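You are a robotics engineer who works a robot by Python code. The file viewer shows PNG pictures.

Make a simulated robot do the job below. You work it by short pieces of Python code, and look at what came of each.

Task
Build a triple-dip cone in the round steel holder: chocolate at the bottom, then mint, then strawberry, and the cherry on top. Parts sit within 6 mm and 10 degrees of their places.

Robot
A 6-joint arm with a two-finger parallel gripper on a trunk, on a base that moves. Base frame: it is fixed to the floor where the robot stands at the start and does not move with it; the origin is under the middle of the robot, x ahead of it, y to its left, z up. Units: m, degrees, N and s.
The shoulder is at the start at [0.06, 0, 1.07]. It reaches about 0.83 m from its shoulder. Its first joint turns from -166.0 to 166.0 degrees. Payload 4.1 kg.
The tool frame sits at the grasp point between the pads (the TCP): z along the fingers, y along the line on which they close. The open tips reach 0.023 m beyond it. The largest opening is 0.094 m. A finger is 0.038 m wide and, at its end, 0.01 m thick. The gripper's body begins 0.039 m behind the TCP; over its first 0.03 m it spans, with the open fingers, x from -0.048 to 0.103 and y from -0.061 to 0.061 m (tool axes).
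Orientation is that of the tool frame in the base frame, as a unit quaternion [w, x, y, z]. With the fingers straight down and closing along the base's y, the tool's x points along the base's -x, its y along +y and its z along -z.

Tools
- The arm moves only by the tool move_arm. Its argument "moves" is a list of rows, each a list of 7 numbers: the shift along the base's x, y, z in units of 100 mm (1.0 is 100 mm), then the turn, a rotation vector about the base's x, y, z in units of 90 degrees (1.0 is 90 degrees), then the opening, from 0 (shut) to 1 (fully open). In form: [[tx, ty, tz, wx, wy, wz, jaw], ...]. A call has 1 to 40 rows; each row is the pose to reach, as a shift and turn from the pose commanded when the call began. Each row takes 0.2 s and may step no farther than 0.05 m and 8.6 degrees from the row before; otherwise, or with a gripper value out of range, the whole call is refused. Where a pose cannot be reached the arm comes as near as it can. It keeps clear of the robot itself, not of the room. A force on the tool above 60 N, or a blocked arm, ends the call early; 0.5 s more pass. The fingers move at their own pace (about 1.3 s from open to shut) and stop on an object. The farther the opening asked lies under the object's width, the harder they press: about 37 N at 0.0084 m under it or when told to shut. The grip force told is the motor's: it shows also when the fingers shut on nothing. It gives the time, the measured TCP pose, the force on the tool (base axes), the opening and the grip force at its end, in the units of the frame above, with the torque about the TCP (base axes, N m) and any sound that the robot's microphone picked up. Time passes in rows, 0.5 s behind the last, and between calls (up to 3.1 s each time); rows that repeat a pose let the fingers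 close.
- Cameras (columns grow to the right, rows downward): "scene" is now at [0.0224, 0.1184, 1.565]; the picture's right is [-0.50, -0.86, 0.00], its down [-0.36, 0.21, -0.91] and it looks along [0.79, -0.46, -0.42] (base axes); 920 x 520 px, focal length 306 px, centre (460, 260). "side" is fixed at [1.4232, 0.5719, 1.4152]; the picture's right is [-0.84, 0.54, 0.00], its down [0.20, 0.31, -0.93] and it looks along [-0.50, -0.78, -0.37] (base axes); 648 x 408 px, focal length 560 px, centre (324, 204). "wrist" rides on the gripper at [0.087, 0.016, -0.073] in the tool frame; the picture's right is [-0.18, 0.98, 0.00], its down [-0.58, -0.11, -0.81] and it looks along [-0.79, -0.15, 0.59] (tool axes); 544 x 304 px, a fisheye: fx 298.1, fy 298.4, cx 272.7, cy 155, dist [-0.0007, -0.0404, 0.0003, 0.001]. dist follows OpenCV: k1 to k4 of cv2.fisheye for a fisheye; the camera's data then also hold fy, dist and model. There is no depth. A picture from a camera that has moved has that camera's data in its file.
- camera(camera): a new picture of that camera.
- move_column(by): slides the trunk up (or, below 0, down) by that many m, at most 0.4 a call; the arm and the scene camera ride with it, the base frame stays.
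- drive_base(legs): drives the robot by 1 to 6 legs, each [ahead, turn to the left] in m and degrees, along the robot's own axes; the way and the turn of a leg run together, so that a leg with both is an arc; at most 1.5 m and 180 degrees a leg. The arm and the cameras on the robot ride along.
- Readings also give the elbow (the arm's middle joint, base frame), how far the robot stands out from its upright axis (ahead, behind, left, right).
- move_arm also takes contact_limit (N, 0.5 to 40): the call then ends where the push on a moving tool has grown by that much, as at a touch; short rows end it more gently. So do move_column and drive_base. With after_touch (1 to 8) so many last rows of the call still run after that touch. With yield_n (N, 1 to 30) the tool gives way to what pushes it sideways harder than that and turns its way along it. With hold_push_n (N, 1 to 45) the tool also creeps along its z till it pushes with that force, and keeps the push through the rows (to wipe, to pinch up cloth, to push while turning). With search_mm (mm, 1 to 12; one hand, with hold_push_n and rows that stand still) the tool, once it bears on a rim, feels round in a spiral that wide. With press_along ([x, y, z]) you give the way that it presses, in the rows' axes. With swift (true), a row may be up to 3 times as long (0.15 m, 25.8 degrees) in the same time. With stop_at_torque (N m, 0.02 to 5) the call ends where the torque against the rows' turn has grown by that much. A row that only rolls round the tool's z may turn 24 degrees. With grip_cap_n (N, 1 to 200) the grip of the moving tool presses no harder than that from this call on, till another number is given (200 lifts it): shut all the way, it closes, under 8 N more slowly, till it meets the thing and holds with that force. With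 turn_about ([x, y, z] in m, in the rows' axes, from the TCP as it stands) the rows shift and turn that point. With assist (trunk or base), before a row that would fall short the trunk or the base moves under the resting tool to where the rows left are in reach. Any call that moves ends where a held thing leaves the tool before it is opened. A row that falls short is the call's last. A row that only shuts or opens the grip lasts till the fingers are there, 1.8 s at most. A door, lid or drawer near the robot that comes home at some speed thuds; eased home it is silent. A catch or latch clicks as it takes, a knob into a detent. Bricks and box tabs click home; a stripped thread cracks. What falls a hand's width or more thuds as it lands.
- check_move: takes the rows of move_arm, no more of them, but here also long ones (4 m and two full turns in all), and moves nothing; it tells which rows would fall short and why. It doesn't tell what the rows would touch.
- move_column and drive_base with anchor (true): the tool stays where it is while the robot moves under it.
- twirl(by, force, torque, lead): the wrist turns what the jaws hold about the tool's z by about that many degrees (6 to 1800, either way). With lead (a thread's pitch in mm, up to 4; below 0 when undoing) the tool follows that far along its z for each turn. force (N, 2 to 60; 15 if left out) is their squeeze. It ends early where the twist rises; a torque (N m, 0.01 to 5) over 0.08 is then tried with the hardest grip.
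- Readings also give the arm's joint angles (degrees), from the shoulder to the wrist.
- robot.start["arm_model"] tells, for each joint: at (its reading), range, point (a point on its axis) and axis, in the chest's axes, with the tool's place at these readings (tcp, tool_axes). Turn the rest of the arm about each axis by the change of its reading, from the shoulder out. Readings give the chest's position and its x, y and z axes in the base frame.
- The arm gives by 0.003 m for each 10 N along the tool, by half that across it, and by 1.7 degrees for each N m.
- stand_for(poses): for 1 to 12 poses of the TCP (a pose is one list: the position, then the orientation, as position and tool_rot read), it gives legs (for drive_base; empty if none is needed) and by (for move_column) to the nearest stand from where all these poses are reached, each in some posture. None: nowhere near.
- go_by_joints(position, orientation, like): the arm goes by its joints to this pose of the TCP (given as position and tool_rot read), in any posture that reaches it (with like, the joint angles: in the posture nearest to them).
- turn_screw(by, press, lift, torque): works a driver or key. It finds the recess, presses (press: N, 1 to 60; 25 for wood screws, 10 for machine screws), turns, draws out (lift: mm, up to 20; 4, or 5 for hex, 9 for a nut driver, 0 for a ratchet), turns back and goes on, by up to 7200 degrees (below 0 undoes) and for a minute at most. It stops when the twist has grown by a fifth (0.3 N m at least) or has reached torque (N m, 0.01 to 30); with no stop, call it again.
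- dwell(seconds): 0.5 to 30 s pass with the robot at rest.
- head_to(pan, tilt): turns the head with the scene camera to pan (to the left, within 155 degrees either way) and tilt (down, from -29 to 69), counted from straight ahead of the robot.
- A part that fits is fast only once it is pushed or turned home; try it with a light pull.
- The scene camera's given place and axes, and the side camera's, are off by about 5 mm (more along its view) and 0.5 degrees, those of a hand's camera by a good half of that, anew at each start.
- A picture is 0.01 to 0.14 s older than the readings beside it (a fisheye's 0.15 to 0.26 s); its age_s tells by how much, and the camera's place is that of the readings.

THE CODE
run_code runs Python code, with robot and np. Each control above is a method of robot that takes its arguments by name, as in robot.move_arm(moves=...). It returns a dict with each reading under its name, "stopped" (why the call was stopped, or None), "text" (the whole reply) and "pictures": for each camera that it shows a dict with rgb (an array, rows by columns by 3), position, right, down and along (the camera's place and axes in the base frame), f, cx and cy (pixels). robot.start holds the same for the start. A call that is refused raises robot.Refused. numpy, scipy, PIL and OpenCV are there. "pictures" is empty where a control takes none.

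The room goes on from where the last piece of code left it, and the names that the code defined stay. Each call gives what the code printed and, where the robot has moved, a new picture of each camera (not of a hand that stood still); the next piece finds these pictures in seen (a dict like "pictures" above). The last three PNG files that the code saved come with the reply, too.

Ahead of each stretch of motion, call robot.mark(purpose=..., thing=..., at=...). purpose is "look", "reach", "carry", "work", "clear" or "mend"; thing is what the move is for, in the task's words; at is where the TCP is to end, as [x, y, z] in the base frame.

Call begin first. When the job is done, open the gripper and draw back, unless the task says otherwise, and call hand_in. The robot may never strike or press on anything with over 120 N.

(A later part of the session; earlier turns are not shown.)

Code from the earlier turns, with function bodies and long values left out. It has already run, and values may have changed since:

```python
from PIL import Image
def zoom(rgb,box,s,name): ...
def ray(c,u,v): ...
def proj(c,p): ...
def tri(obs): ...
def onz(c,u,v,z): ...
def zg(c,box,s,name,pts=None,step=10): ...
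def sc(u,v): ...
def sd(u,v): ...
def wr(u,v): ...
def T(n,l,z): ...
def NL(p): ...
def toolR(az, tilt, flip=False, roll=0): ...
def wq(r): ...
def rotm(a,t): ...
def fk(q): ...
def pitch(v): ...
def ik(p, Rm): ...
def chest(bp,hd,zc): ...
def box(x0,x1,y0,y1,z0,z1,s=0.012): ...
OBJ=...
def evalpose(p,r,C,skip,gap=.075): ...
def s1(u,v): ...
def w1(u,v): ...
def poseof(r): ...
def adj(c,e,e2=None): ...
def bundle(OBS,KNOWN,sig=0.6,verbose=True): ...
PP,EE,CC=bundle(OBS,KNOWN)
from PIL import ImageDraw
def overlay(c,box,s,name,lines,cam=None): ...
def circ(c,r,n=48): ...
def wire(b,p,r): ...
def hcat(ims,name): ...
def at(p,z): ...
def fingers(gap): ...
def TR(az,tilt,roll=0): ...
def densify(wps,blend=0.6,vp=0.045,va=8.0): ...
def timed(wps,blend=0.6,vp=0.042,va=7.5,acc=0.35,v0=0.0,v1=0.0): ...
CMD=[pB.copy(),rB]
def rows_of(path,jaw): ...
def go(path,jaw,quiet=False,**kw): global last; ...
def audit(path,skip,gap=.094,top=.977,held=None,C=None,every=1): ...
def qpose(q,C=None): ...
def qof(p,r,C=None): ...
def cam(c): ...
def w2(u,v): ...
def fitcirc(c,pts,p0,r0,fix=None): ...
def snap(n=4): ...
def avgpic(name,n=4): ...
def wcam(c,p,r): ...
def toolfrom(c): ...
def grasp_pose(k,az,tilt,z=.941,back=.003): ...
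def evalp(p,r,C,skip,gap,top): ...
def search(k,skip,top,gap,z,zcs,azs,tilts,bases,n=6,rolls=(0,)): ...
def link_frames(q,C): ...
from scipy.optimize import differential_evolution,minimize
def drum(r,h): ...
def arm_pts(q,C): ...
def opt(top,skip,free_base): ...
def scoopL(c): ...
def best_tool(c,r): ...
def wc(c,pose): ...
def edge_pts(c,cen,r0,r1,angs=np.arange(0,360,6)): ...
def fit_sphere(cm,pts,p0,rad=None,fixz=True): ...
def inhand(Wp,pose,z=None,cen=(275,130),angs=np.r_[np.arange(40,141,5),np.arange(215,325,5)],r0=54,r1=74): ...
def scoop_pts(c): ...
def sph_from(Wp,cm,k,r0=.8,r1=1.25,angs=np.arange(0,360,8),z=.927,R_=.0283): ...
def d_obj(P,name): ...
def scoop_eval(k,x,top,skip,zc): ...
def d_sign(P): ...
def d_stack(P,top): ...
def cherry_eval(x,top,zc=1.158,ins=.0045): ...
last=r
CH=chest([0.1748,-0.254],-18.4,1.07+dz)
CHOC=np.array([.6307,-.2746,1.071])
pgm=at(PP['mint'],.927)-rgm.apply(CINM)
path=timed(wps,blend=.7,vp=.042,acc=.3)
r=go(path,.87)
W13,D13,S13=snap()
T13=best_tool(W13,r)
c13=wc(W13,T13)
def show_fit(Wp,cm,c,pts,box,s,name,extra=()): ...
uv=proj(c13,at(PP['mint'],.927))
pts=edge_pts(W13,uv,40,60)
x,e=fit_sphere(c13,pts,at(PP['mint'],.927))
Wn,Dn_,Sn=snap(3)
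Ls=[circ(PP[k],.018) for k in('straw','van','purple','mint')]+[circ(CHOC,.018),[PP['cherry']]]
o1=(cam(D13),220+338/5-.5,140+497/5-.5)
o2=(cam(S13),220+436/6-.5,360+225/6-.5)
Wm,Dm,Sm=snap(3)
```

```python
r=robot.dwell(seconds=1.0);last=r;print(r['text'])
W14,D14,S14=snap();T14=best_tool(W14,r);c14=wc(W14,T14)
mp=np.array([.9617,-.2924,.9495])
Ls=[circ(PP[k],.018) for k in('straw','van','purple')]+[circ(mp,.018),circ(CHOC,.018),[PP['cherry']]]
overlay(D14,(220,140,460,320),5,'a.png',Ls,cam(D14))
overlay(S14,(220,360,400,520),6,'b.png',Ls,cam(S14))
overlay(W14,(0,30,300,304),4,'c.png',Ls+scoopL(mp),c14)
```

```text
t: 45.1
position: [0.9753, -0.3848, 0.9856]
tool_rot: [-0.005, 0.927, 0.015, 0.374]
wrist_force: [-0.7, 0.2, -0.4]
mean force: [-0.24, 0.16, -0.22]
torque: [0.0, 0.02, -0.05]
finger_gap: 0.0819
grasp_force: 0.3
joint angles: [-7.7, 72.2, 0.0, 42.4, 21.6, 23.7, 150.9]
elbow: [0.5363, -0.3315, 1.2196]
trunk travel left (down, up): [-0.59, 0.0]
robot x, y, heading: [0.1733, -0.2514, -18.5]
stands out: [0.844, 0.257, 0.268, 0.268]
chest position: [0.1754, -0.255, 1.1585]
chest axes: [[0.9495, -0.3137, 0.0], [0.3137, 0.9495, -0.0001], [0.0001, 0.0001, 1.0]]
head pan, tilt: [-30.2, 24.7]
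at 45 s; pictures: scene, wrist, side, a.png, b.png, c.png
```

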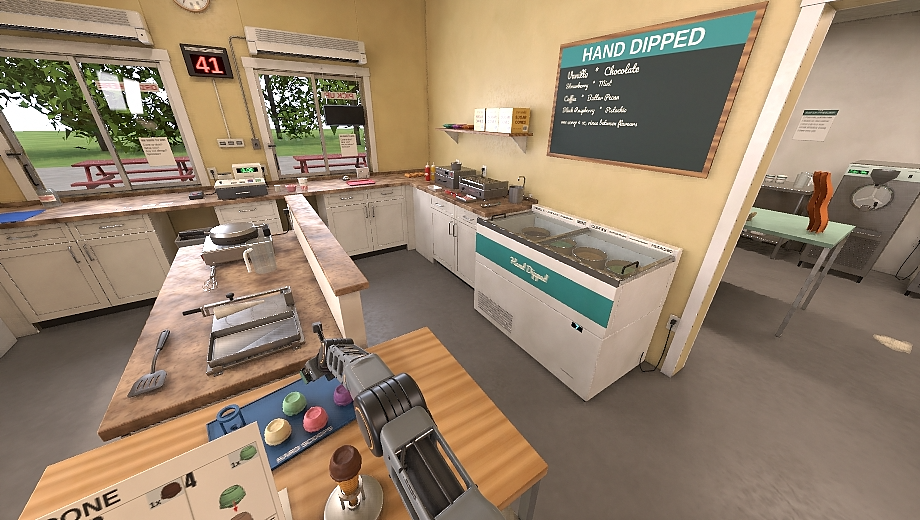

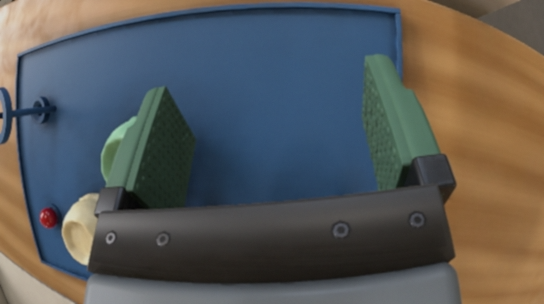

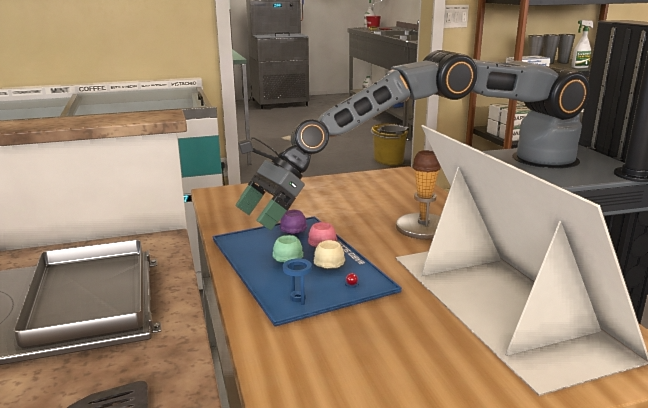

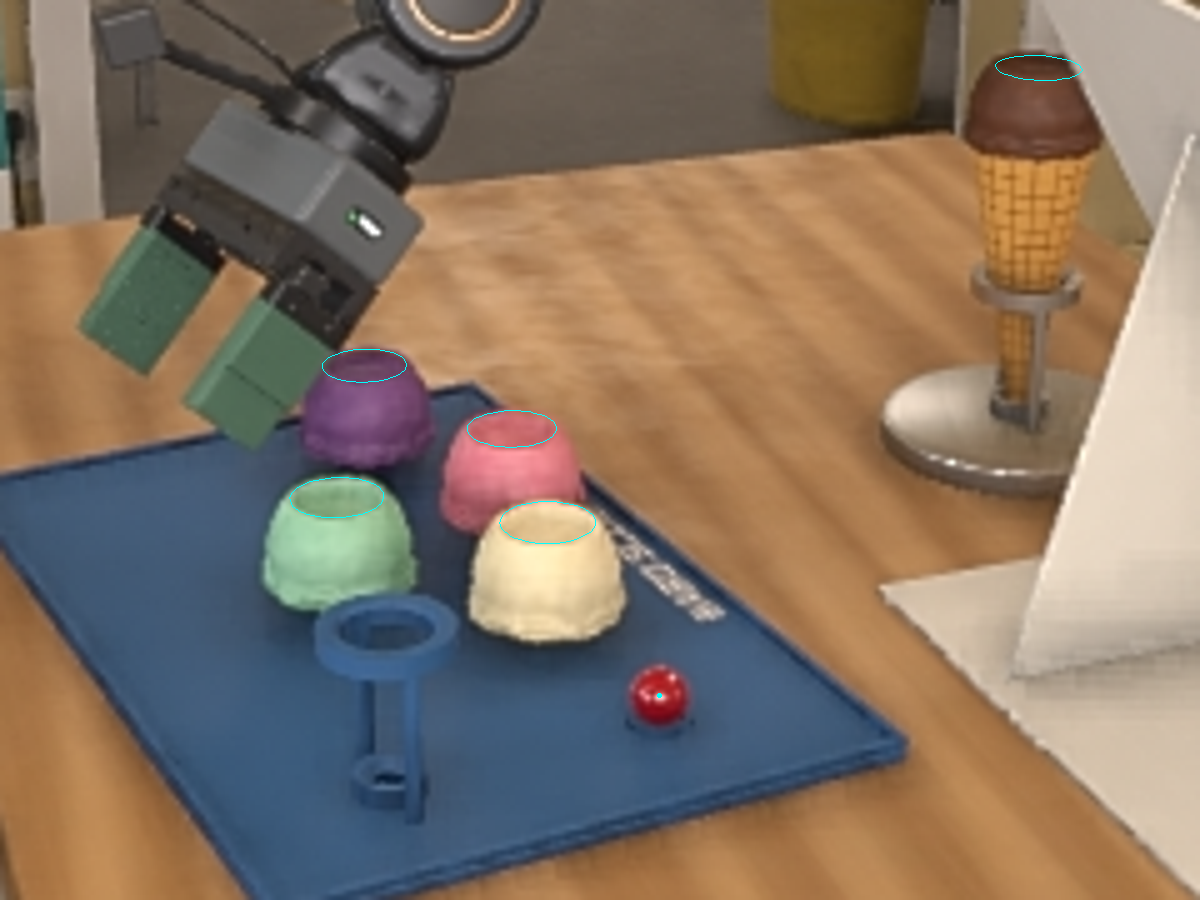

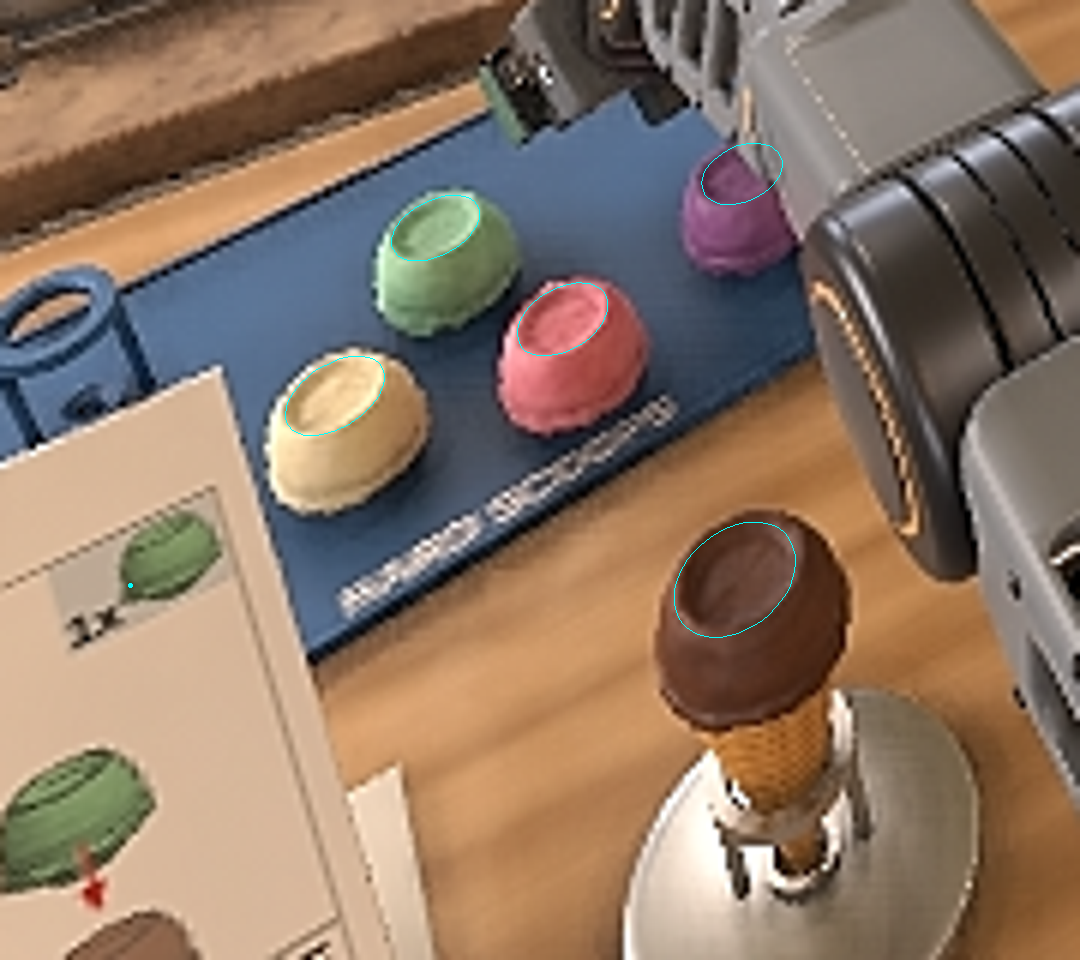

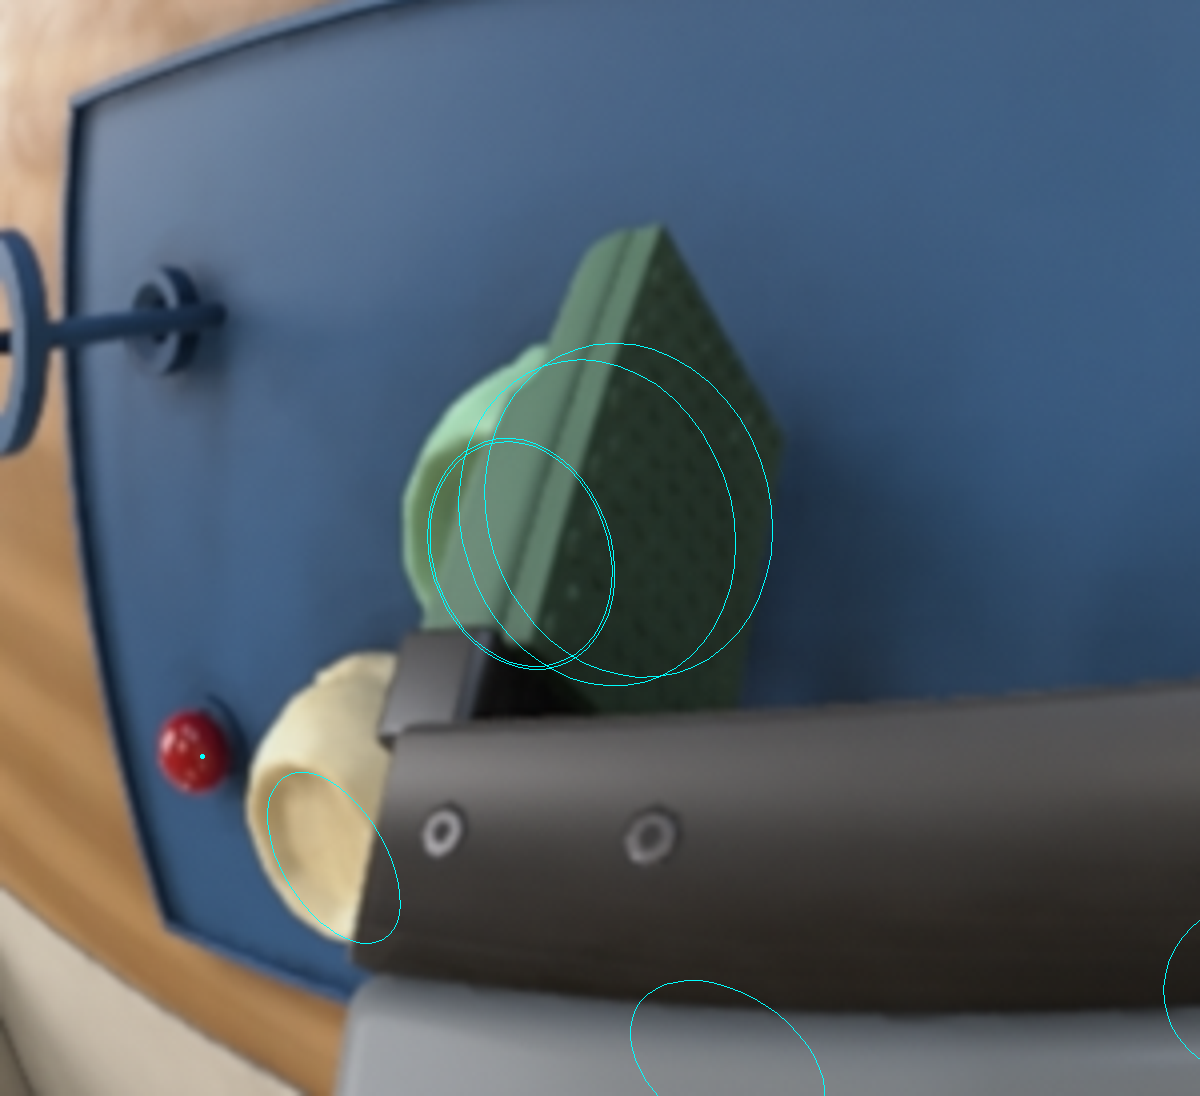

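```python
PP['mint']=np.array([.9627,-.2912,.949]);OBJ['mint']=PP['mint'];OBJ['van']=np.array([.907,-.2285,.9495]);OBJ['straw']=np.array([.8718,-.3085,.950])
best=[]
for az in range(16,112,3):
    for tilt in range(20,54,2):
        rr=TR(az,tilt);p=at(PP['mint'],.927)-rr.apply([-.011,0,.0155]);e=evalp(p,rr,CH,['mint'],.078,1.072)
        if e and e[1]<.647: best.append((round(min(e[3],(e[4]-.01)/2),4),az,tilt,round(e[1],3),round(e[2],3),round(e[3],3),round(e[4],3),e[0].round().tolist()))
best.sort(key=lambda x:-x[0])
for b in best[:14]: print('   ',[float(x) for x in b[:7]],b[7])
```

```text
[0.0077, 22.0, 32.0, 0.643, 0.078, 0.008, 0.077] [-16.0, 78.0, 33.0, 8.0, 37.0, 166.0]
    [0.0069, 22.0, 34.0, 0.637, 0.078, 0.007, 0.082] [-16.0, 76.0, 38.0, 9.0, 32.0, 165.0]
    [0.0061, 19.0, 38.0, 0.626, 0.075, 0.006, 0.084] [-16.0, 73.0, 46.0, 9.0, 24.0, 168.0]
    [0.0061, 25.0, 32.0, 0.644, 0.081, 0.006, 0.075] [-15.0, 79.0, 32.0, 11.0, 38.0, 161.0]
    [0.006, 22.0, 36.0, 0.632, 0.078, 0.006, 0.083] [-16.0, 75.0, 42.0, 11.0, 28.0, 163.0]
    [0.0054, 25.0, 34.0, 0.638, 0.081, 0.005, 0.081] [-15.0, 77.0, 37.0, 13.0, 33.0, 159.0]
    [0.0051, 22.0, 38.0, 0.627, 0.078, 0.005, 0.083] [-16.0, 73.0, 45.0, 14.0, 24.0, 160.0]
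    [0.0048, 28.0, 32.0, 0.645, 0.083, 0.005, 0.072] [-15.0, 80.0, 31.0, 13.0, 39.0, 156.0]
    [0.0046, 25.0, 36.0, 0.633, 0.081, 0.005, 0.082] [-15.0, 75.0, 41.0, 15.0, 29.0, 157.0]
    [0.0041, 19.0, 40.0, 0.621, 0.075, 0.004, 0.083] [-16.0, 72.0, 49.0, 11.0, 20.0, 166.0]
    [0.0041, 22.0, 40.0, 0.622, 0.078, 0.004, 0.082] [-16.0, 72.0, 48.0, 17.0, 21.0, 157.0]
    [0.0041, 28.0, 34.0, 0.639, 0.084, 0.004, 0.08] [-15.0, 77.0, 36.0, 16.0, 35.0, 154.0]
    [0.0039, 25.0, 38.0, 0.628, 0.081, 0.004, 0.082] [-15.0, 74.0, 45.0, 18.0, 26.0, 154.0]
    [0.0039, 58.0, 50.0, 0.645, 0.138, 0.004, 0.053] [-8.0, 83.0, 31.0, 57.0, 47.0, 94.0]
at 45 s; pictures: none, as the robot has not moved
```

```python
def ev2(x):
    rr=TR(x[0],x[1]);p=at(PP['mint'],.927)-rr.apply([x[2],0,x[3]]);e=evalp(p,rr,CH,['mint'],.078,1.072)
    return None if e is None else e+(p,rr)
def f(x):
    e=ev2(x)
    return 1 if e is None else -(e[3]+min(0,.646-e[1])*5+min(0,165-abs(e[0][5]))*.002)
s=differential_evolution(f,[(15,40),(26,42),(-.012,0),(.01,.016)],seed=1,maxiter=25,popsize=8,polish=False);e=ev2(s.x)
print(s.x.round(4),'D %.4f sign %.3f obj %.4f stack %.3f'%e[1:5],e[0].round(),e[5].round(4))
azm,tim=s.x[:2];CINM=np.array([s.x[2],0,s.x[3]]);pgm,rgm=e[5],e[6]
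hm=T(np.cos(np.radians(azm)),np.sin(np.radians(azm)),0)
prem=pgm+[0,0,.04]-hm*.006
mid=(CMD[0]+prem)/2
wps=[tuple(CMD),(at(CMD[0]*.8+prem*.2,1.005),TR(19,42)),(at(CMD[0]*.2+prem*.8,1.005),TR(azm,tim+2)),(prem,rgm)]
path=timed(wps,blend=.35,vp=.035,acc=.35);audit(path,[],gap=.082,top=1.072);audit([(pgm,rgm)],['mint'],gap=.078,top=1.072)
print(robot.check_move(moves=rows_of(path+[(pgm,rgm)],.87))['text'])
```

```text
[ 2.31318e+01  3.12058e+01 -1.20000e-02  1.58000e-02] D 0.6457 sign 0.079 obj 0.0082 stack 0.070 [-16.  80.  30.   8.  40. 165.] [ 0.9647 -0.2909  0.9467]
0 [ 1.041 -0.103  0.989] [ -8  72  42  21  25 152] sign arm 0.139 hand 0.216 | mint 0.023 | stack arm 0.109 hand 0.198 | zmin 0.960 
1 [ 1.035 -0.091  1.   ] [ -9  70  43  18  27 154] sign arm 0.131 hand 0.201 | mint 0.022 | stack arm 0.118 hand 0.196 | zmin 0.971 
2 [ 1.023 -0.065  1.005] [-12  70  42  14  32 158] sign arm 0.113 hand 0.179 | mint 0.026 | stack arm 0.122 hand 0.194 | zmin 0.975 
3 [ 1.01  -0.039  1.001] [-14  71  39  10  38 162] sign arm 0.093 hand 0.161 | mint 0.023 | stack arm 0.117 hand 0.194 | zmin 0.972 
4 [ 1.004 -0.026  0.991] [-15  72  38   9  39 164] sign arm 0.081 hand 0.156 | mint 0.022 | stack arm 0.112 hand 0.193 | zmin 0.961 
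5 [ 1.002 -0.021  0.987] [-16  72  38   8  39 165] sign arm 0.077 hand 0.155 | mint 0.023 | stack arm 0.109 hand 0.192 | zmin 0.957 
0 [ 1.007 -0.019  0.947] [-16  80  30   8  40 165] sign arm 0.079 hand 0.177 | van 0.008 | stack arm 0.070 hand 0.193 | zmin 0.917 
every row is in reach
at 45 s; pictures: scene, wrist, side
```

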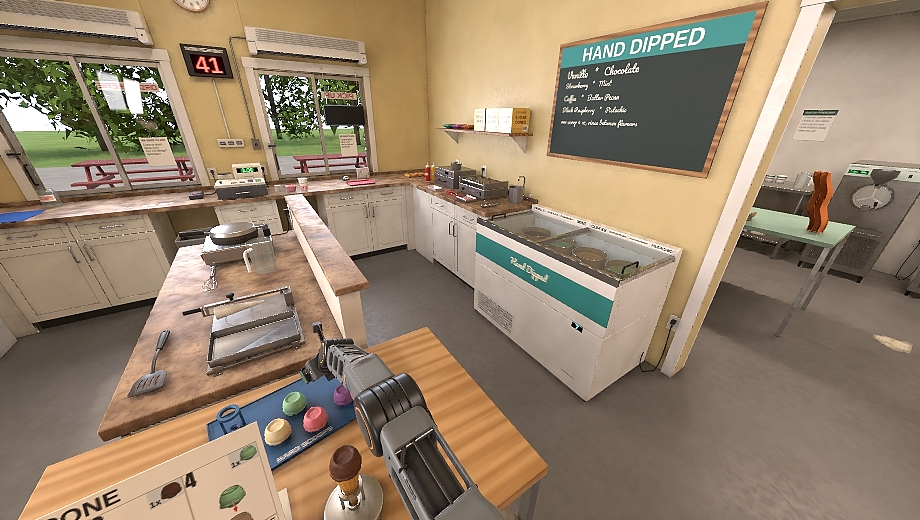

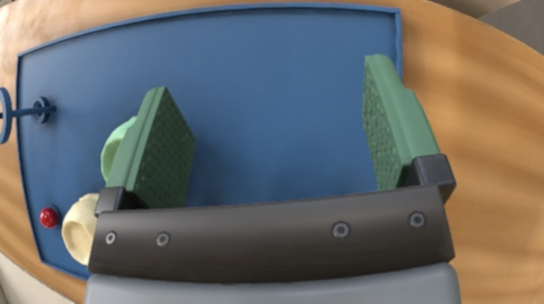

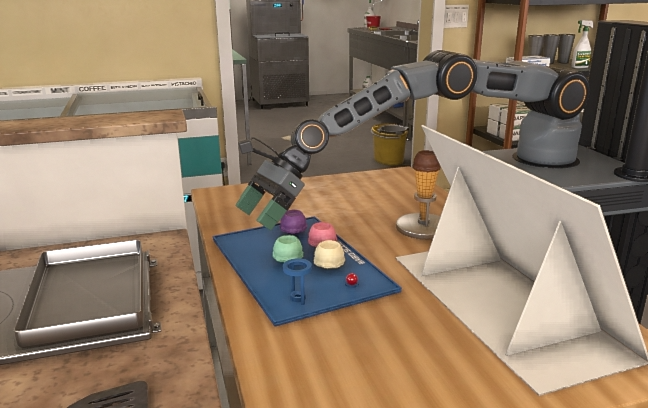

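```python
robot.mark(purpose="reach",thing="mint scoop",at=list(map(float,pgm)))
r=go(path,.85)
W15,D15,S15=snap();T15=best_tool(W15,r);c15=wc(W15,T15);print(T15[0],CMD[0])
uv=proj(c15,at(PP['mint'],.927));pts=edge_pts(W15,uv,40,60)
x,e=fit_sphere(c15,pts,at(PP['mint'],.927));print(x,e)
show_fit(W15,c15,np.r_[x[:2],.949],pts,(150,30,410,230),5,'a.png',scoopL(OBJ['van'])[1:]+scoopL(OBJ['straw'])[1:])
```

```text
t: 47.1
position: [0.9575, -0.2903, 0.9856]
tool_rot: [-0.015, 0.961, 0.063, 0.268]
wrist_force: [-0.6, -0.7, -0.1]
torque: [-0.02, 0.0, -0.01]
finger_gap: 0.0849
grasp_force: 0.1
joint angles: [-15.7, 71.7, 0.0, 39.1, 8.0, 38.7, 165.0]
elbow: [0.5398, -0.2894, 1.2232]
joints allow a turn about the tool's z of: [0.0, -330.0]
trunk travel left (down, up): [-0.59, 0.0]
robot x, y, heading: [0.1733, -0.2514, -18.5]
stands out: [0.816, 0.257, 0.271, 0.268]
chest position: [0.1755, -0.2549, 1.1585]
chest axes: [[0.9495, -0.3138, -0.0001], [0.3138, 0.9495, -0.0001], [0.0001, 0.0001, 1.0]]
head pan, tilt: [-30.2, 24.7]
err mm [-1.3  1.4 -1.1] deg [-0.29  0.02 -0.01]
[ 0.95870771 -0.28999187  0.98485866] [ 0.95879421 -0.29170948  0.98667025]
[ 0.96381254 -0.29106703  0.02947226] 0.45697207181234784
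at 47 s; pictures: scene, wrist, side, a.png
```

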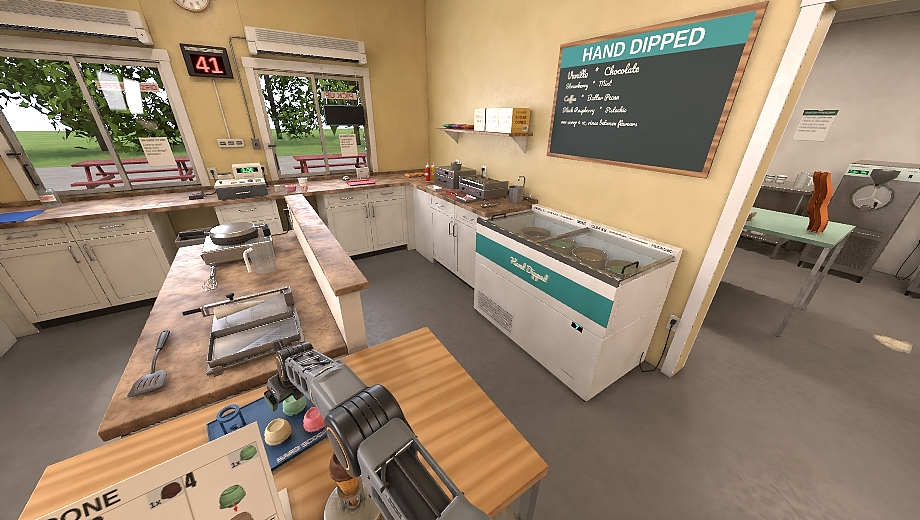

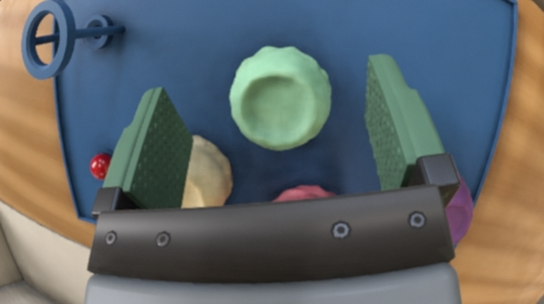

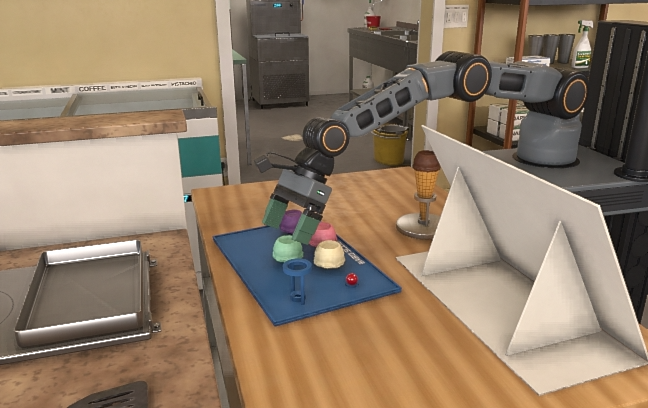

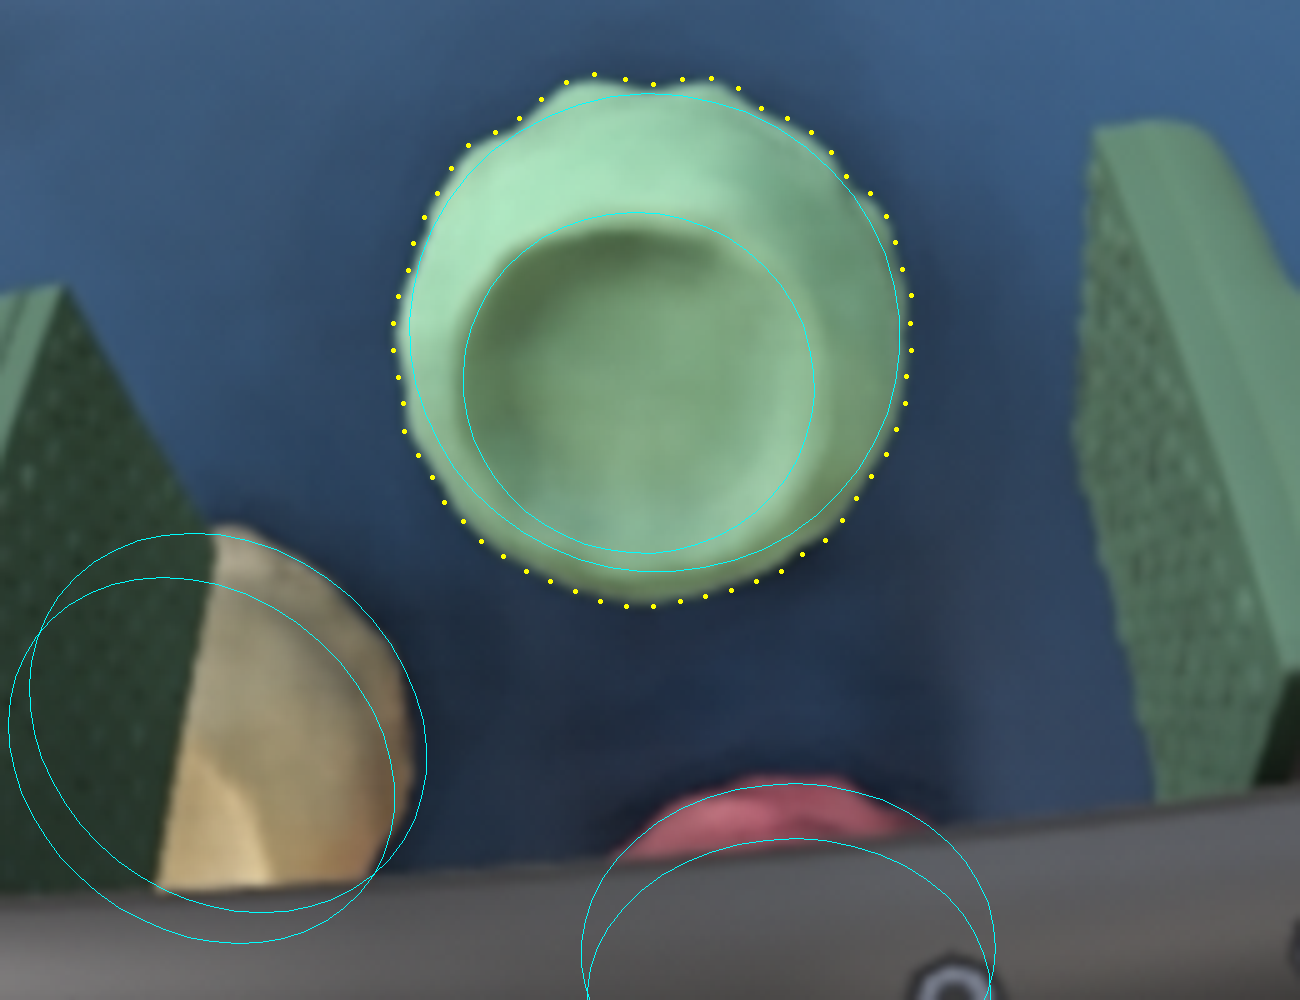

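```python
PP['mint']=np.array([.9631,-.2911,.949]);OBJ['mint']=PP['mint']
pg=at(PP['mint'],.927)-rgm.apply(CINM)-0.5*(T15[0]-CMD[0])-[0,0,.0005]
path=timed([tuple(CMD),(pg+[0,0,.018],rgm),(pg,rgm)],blend=.3,vp=.016,acc=.4)
r=go(path+[(pg,rgm)],[.83]*(len(path)-2)+[.82,.78,0],grip_cap_n=10)
W16,D16,S16=snap();T16=best_tool(W16,r);c16=wc(W16,T16);print(T16[0],CMD[0])
overlay(W16,(150,30,400,220),5,'a.png',scoopL(PP['mint'])[:2],c16)
overlay(D16,(230,170,370,310),8,'b.png',[circ(OBJ['van'],.018)],cam(D16))
```

```text
t: 50.0
position: [0.9641, -0.2915, 0.9457]
tool_rot: [-0.017, 0.961, 0.064, 0.269]
wrist_force: [-0.6, 0.3, 0.6]
torque: [-0.01, -0.02, 0.0]
finger_gap: 0.0568
grasp_force: 9.0
joint angles: [-15.5, 79.8, 0.0, 30.2, 8.4, 39.4, 164.7]
elbow: [0.5445, -0.288, 1.1794]
joints allow a turn about the tool's z of: [0.0, -330.0]
trunk travel left (down, up): [-0.59, 0.0]
robot x, y, heading: [0.1733, -0.2514, -18.5]
stands out: [0.823, 0.257, 0.268, 0.268]
chest position: [0.1754, -0.2549, 1.1585]
chest axes: [[0.9495, -0.3137, 0.0], [0.3137, 0.9495, -0.0001], [0.0001, 0.0001, 1.0]]
head pan, tilt: [-30.2, 24.7]
err mm [-1.1  0.2 -1.4] deg [-0.09 -0.08  0.16]
[ 0.96558582 -0.29162801  0.94579205] [ 0.96518706 -0.29169221  0.94707604]
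at 50 s; pictures: scene, wrist, side, a.png, b.png
```

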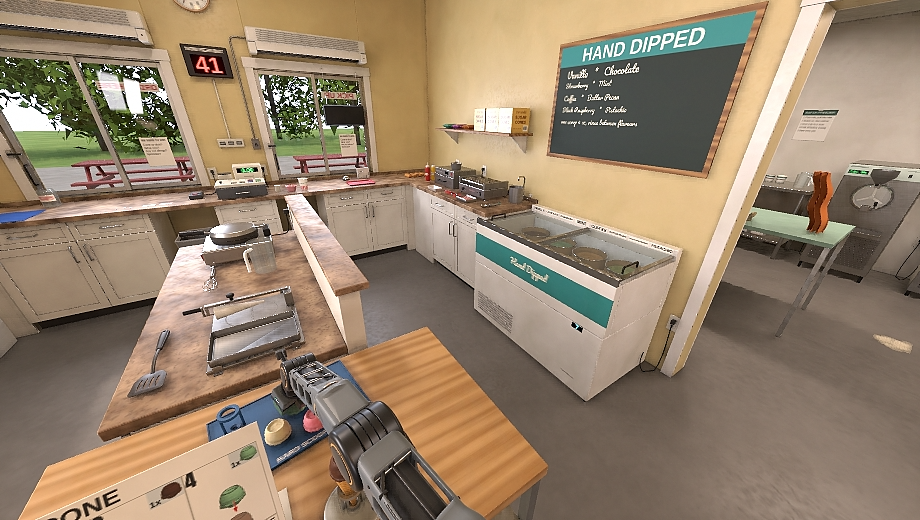

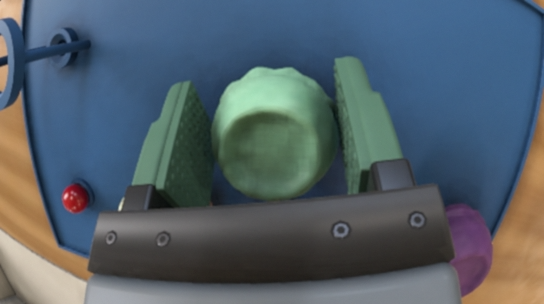

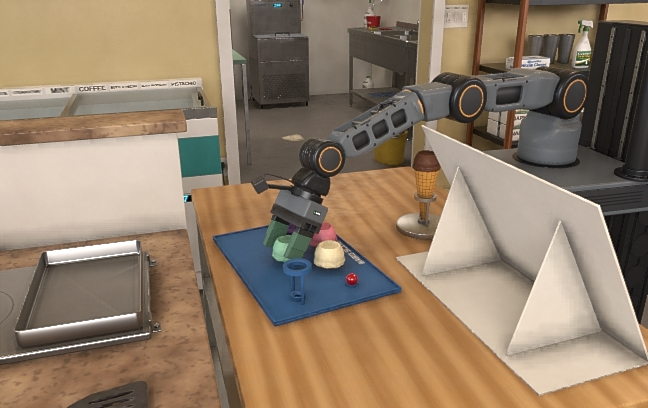

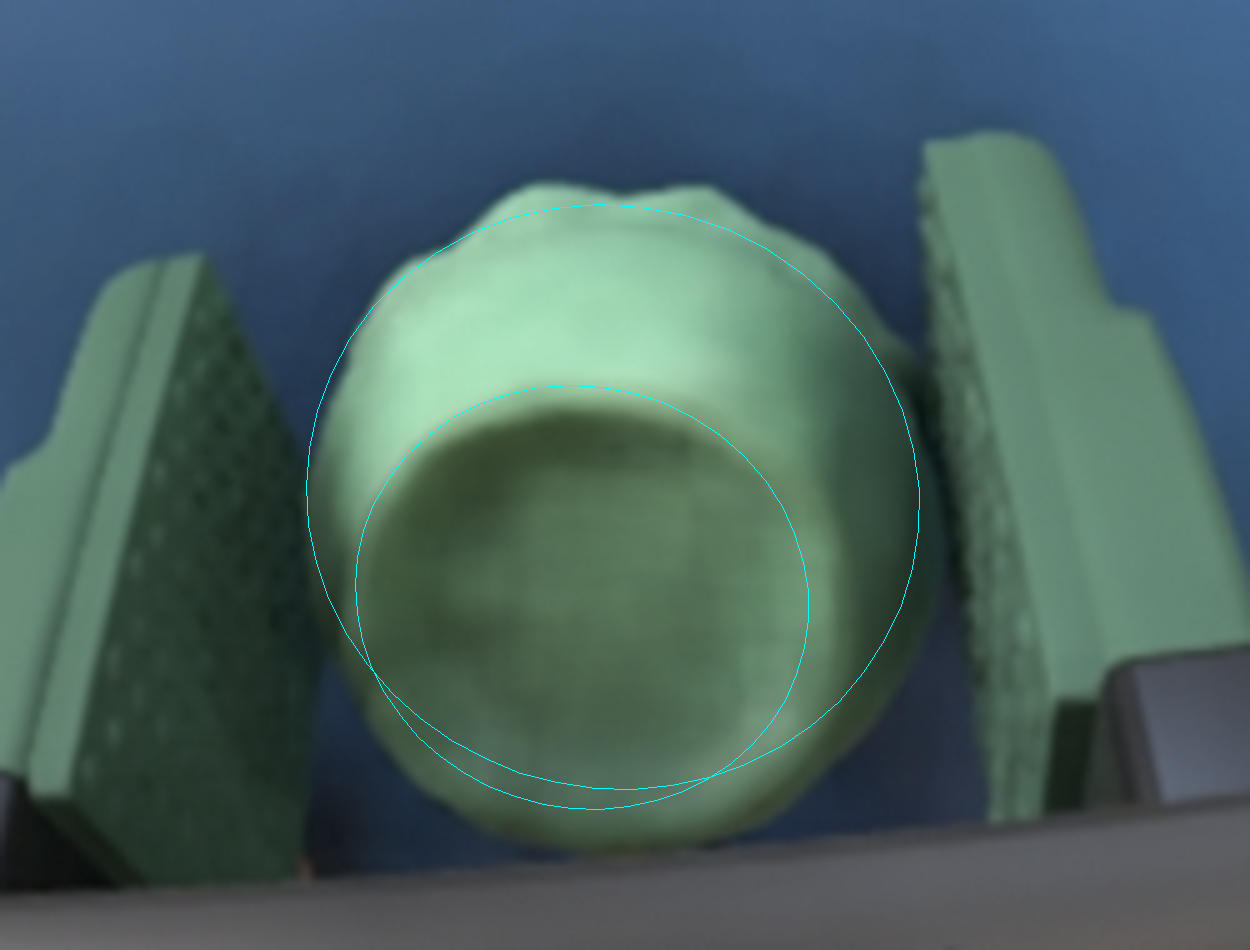

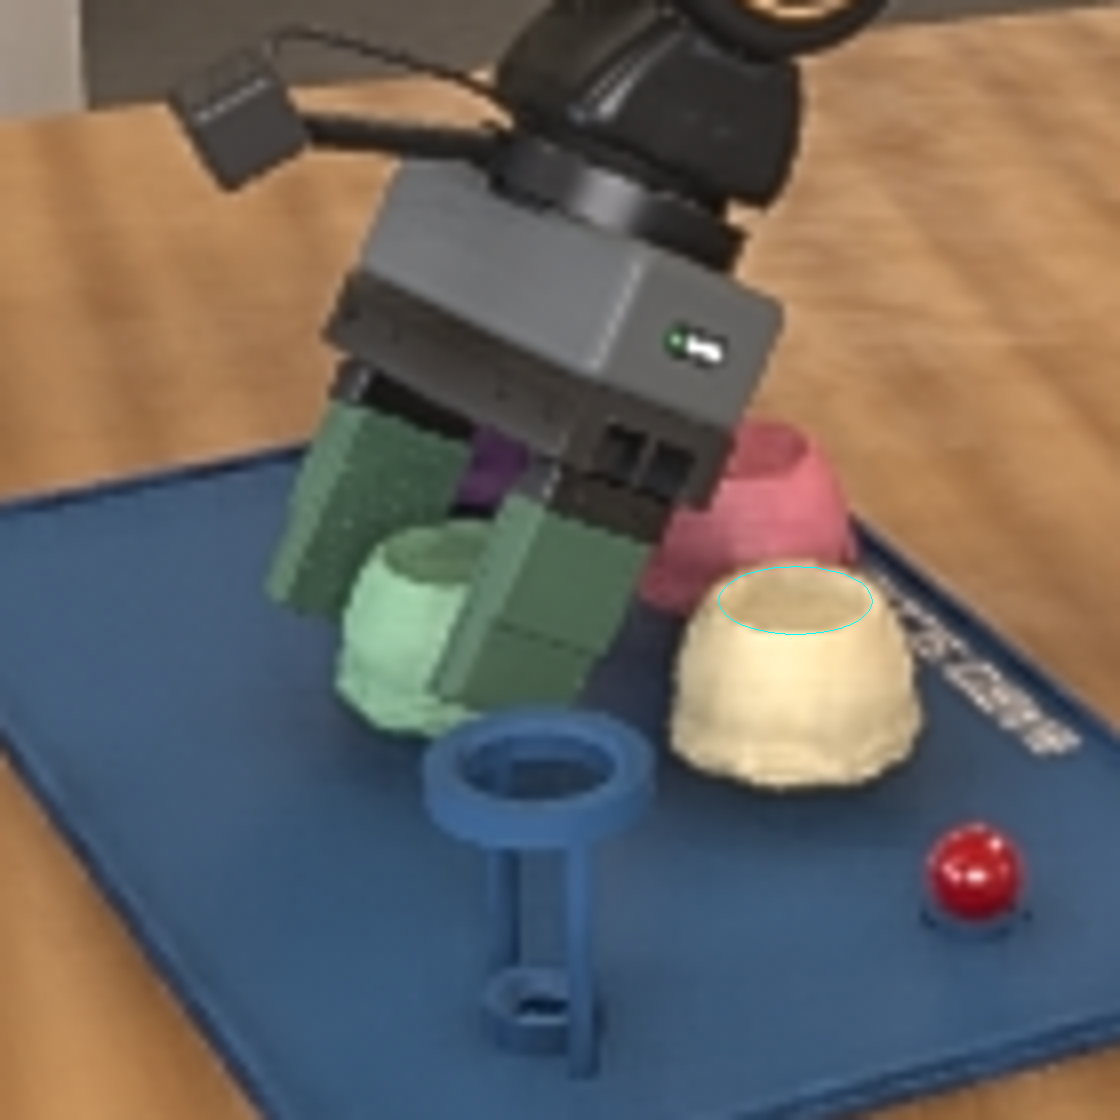

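```python
cw=at(PP['mint'],.927)-hm*.0005;cin=T16[1].inv().apply(cw-T16[0]);print(cin);cin[1]=0
held=T16[1].inv().apply(scoop_pts(cw)-T16[0])
rp=TR(55,tim)
php=at(CHOC,1.072+.024+.010)-rp.apply(cin)
p=CMD[0]
wps=[tuple(CMD),(p+[0,0,.065]-hm*.004,rgm),(T(.90,-.06,1.11),TR(34,tim)),(T(.78,-.092,1.158),TR(48,tim)),(at(php,1.156),rp),(php,rp)]
path=timed(wps,blend=.4,vp=.038,acc=.25);audit(path,['mint'],gap=.057,top=1.072,held=held)
ck=robot.check_move(moves=rows_of(path+[(php-[0,0,.03],rp)],0))['text'];print(ck)
assert ck.startswith('every')
robot.mark(purpose="carry",thing="mint scoop",at=list(map(float,php-[0,0,.018])))
```

```text
[-0.01221497 -0.00088391  0.01456912]
0 [ 1.008 -0.02   0.953] [-16  79  30   8  40 165] sign arm 0.079 hand 0.175 | van 0.017 | stack arm 0.074 hand 0.194 | zmin 0.910 
1 [ 1.007 -0.02   0.968] [-16  77  33   8  40 165] sign arm 0.078 hand 0.167 | van 0.023 | stack arm 0.086 hand 0.194 | zmin 0.925 
2 [ 1.005 -0.021  0.992] [-16  73  35   8  41 165] sign arm 0.078 hand 0.155 | van 0.033 | stack arm 0.105 hand 0.197 | zmin 0.950 
3 [ 0.992 -0.026  1.023] [-15  65  45  10  39 162] sign arm 0.088 hand 0.137 | straw 0.048 | stack arm 0.142 hand 0.192 | zmin 0.980 
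4 [ 0.966 -0.036  1.048] [-15  56  59  13  36 156] sign arm 0.104 hand 0.120 | straw 0.055 | stack arm 0.164 hand 0.178 | zmin 1.005 
5 [ 0.939 -0.045  1.073] [-14  48  69  17  35 149] sign arm 0.116 hand 0.108 | straw 0.080 | stack arm 0.178 hand 0.162 | zmin 1.030 
6 [ 0.912 -0.055  1.098] [-13  41  77  20  35 143] sign arm 0.124 hand 0.095 | straw 0.105 | stack arm 0.184 hand 0.149 | zmin 1.055 
7 [ 0.881 -0.065  1.117] [-12  34  85  24  35 136] sign arm 0.136 hand 0.089 | straw 0.124 | stack arm 0.185 hand 0.131 | zmin 1.074 
8 [ 0.847 -0.074  1.131] [-11  27  93  28  36 128] sign arm 0.150 hand 0.077 | straw 0.144 | stack arm 0.185 hand 0.112 | zmin 1.088 
9 [ 0.813 -0.083  1.145] [ -9  21 100  31  38 121] sign arm 0.169 hand 0.073 | straw 0.171 | stack arm 0.192 hand 0.088 | zmin 1.102 
10 [ 0.778 -0.091  1.156] [ -8  15 107  33  39 115] sign arm 0.188 hand 0.067 | straw 0.200 | stack arm 0.200 hand 0.069 | zmin 1.113 
11 [ 0.74  -0.092  1.157] [ -8   9 114  35  39 110] sign arm 0.200 hand 0.067 | straw 0.224 | stack arm 0.200 hand 0.048 | zmin 1.114 
12 [ 0.706 -0.091  1.156] [ -8   4 120  37  39 107] sign arm 0.212 hand 0.080 | straw 0.245 | stack arm 0.202 hand 0.041 | zmin 1.113 
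13 [ 0.686 -0.091  1.145] [ -8   2 125  39  38 103] sign arm 0.214 hand 0.087 | straw 0.252 | stack arm 0.195 hand 0.031 | zmin 1.103 
14 [ 0.683 -0.091  1.131] [ -8   3 127  42  36 100] sign arm 0.207 hand 0.084 | straw 0.245 | stack arm 0.182 hand 0.016 | zmin 1.088 
15 [ 0.683 -0.091  1.125] [ -8   4 127  43  35  98] sign arm 0.205 hand 0.082 | straw 0.241 | stack arm 0.177 hand 0.010 | zmin 1.082 
every row is in reach
at 50 s; pictures: scene, wrist, side
```

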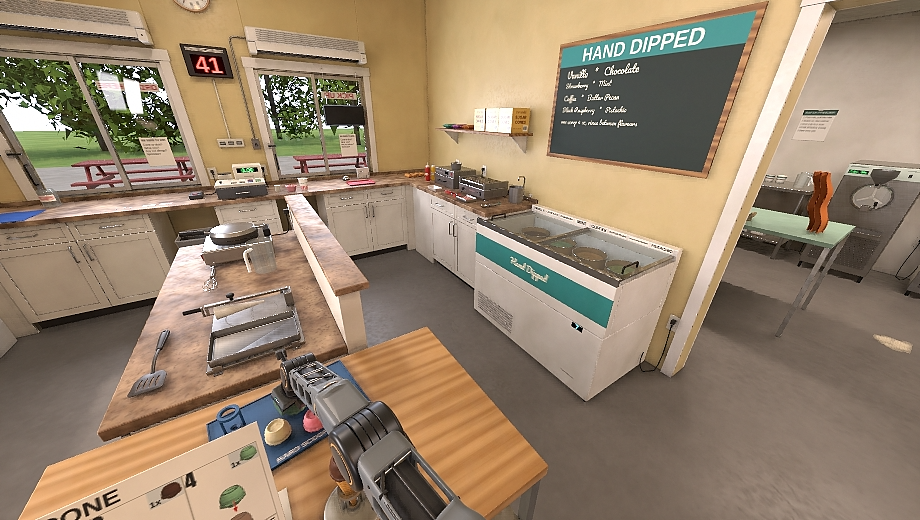

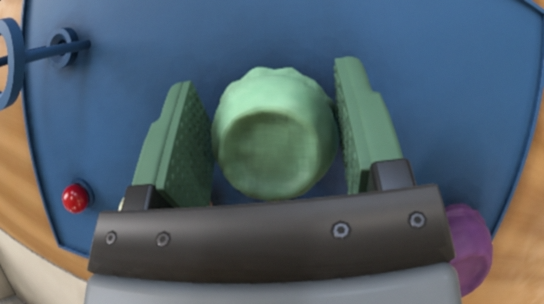

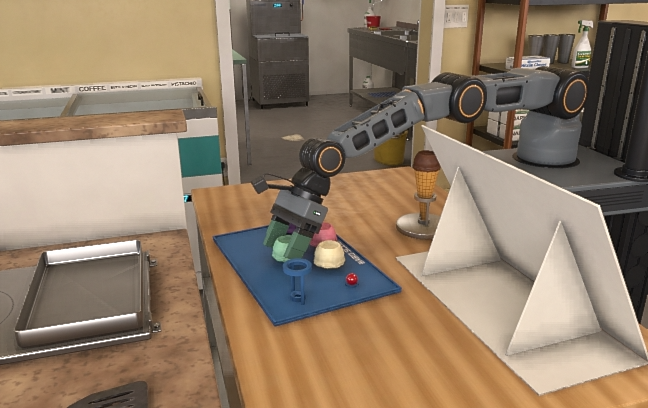

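```python
r=go(path,0)
W17,D17,S17=snap();T17=best_tool(W17,r);c17=wc(W17,T17);print(T17[0],CMD[0])
cnow=T17[0]+T17[1].apply(cin);print(cnow,CHOC)
L=scoopL(cnow+[0,0,.022])[:2]+[circ(CHOC-[0,0,.022],.0286),circ(at([.6313,-.2743],.909),.059)]
overlay(W17,(150,20,400,220),5,'a.png',L,c17)
L=scoopL(cnow+[0,0,.022])+scoopL(CHOC)
hcat([overlay(D17,(390,100,460,210),9,None,L,cam(D17)),overlay(S17,(300,400,390,510),9,None,L,cam(S17))],'b.png')
hcat([overlay(D17,(390,100,460,210),9,None,[],cam(D17)),overlay(S17,(300,400,390,510),9,None,[],cam(S17))],'c.png')
```

```text
t: 53.7
position: [0.6321, -0.2715, 1.1245]
tool_rot: [-0.088, 0.907, 0.325, 0.252]
wrist_force: [-0.3, 0.7, -1.5]
torque: [-0.01, -0.02, -0.02]
finger_gap: 0.0568
grasp_force: 9.2
joint angles: [-8.7, 3.5, 0.0, 127.2, 42.0, 35.1, 99.0]
elbow: [0.2845, -0.2811, 1.4713]
joints allow a turn about the tool's z of: [70.0, -270.0]
trunk travel left (down, up): [-0.59, 0.0]
robot x, y, heading: [0.1733, -0.2514, -18.5]
stands out: [0.496, 0.257, 0.268, 0.268]
chest position: [0.1754, -0.255, 1.1585]
chest axes: [[0.9495, -0.3137, 0.0], [0.3137, 0.9495, 0.0], [0.0001, 0.0, 1.0]]
head pan, tilt: [-30.2, 24.7]
err mm [-0.8  1.3 -0.3] deg [-0.33  0.03  0.06]
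[ 0.63292695 -0.27146476  1.12425604] [ 0.63294349 -0.27276373  1.12478988]
[ 0.63069703 -0.27343928  1.10547857] [ 0.6307 -0.2746  1.071 ]
at 54 s; pictures: scene, wrist, side, a.png, b.png, c.png
```

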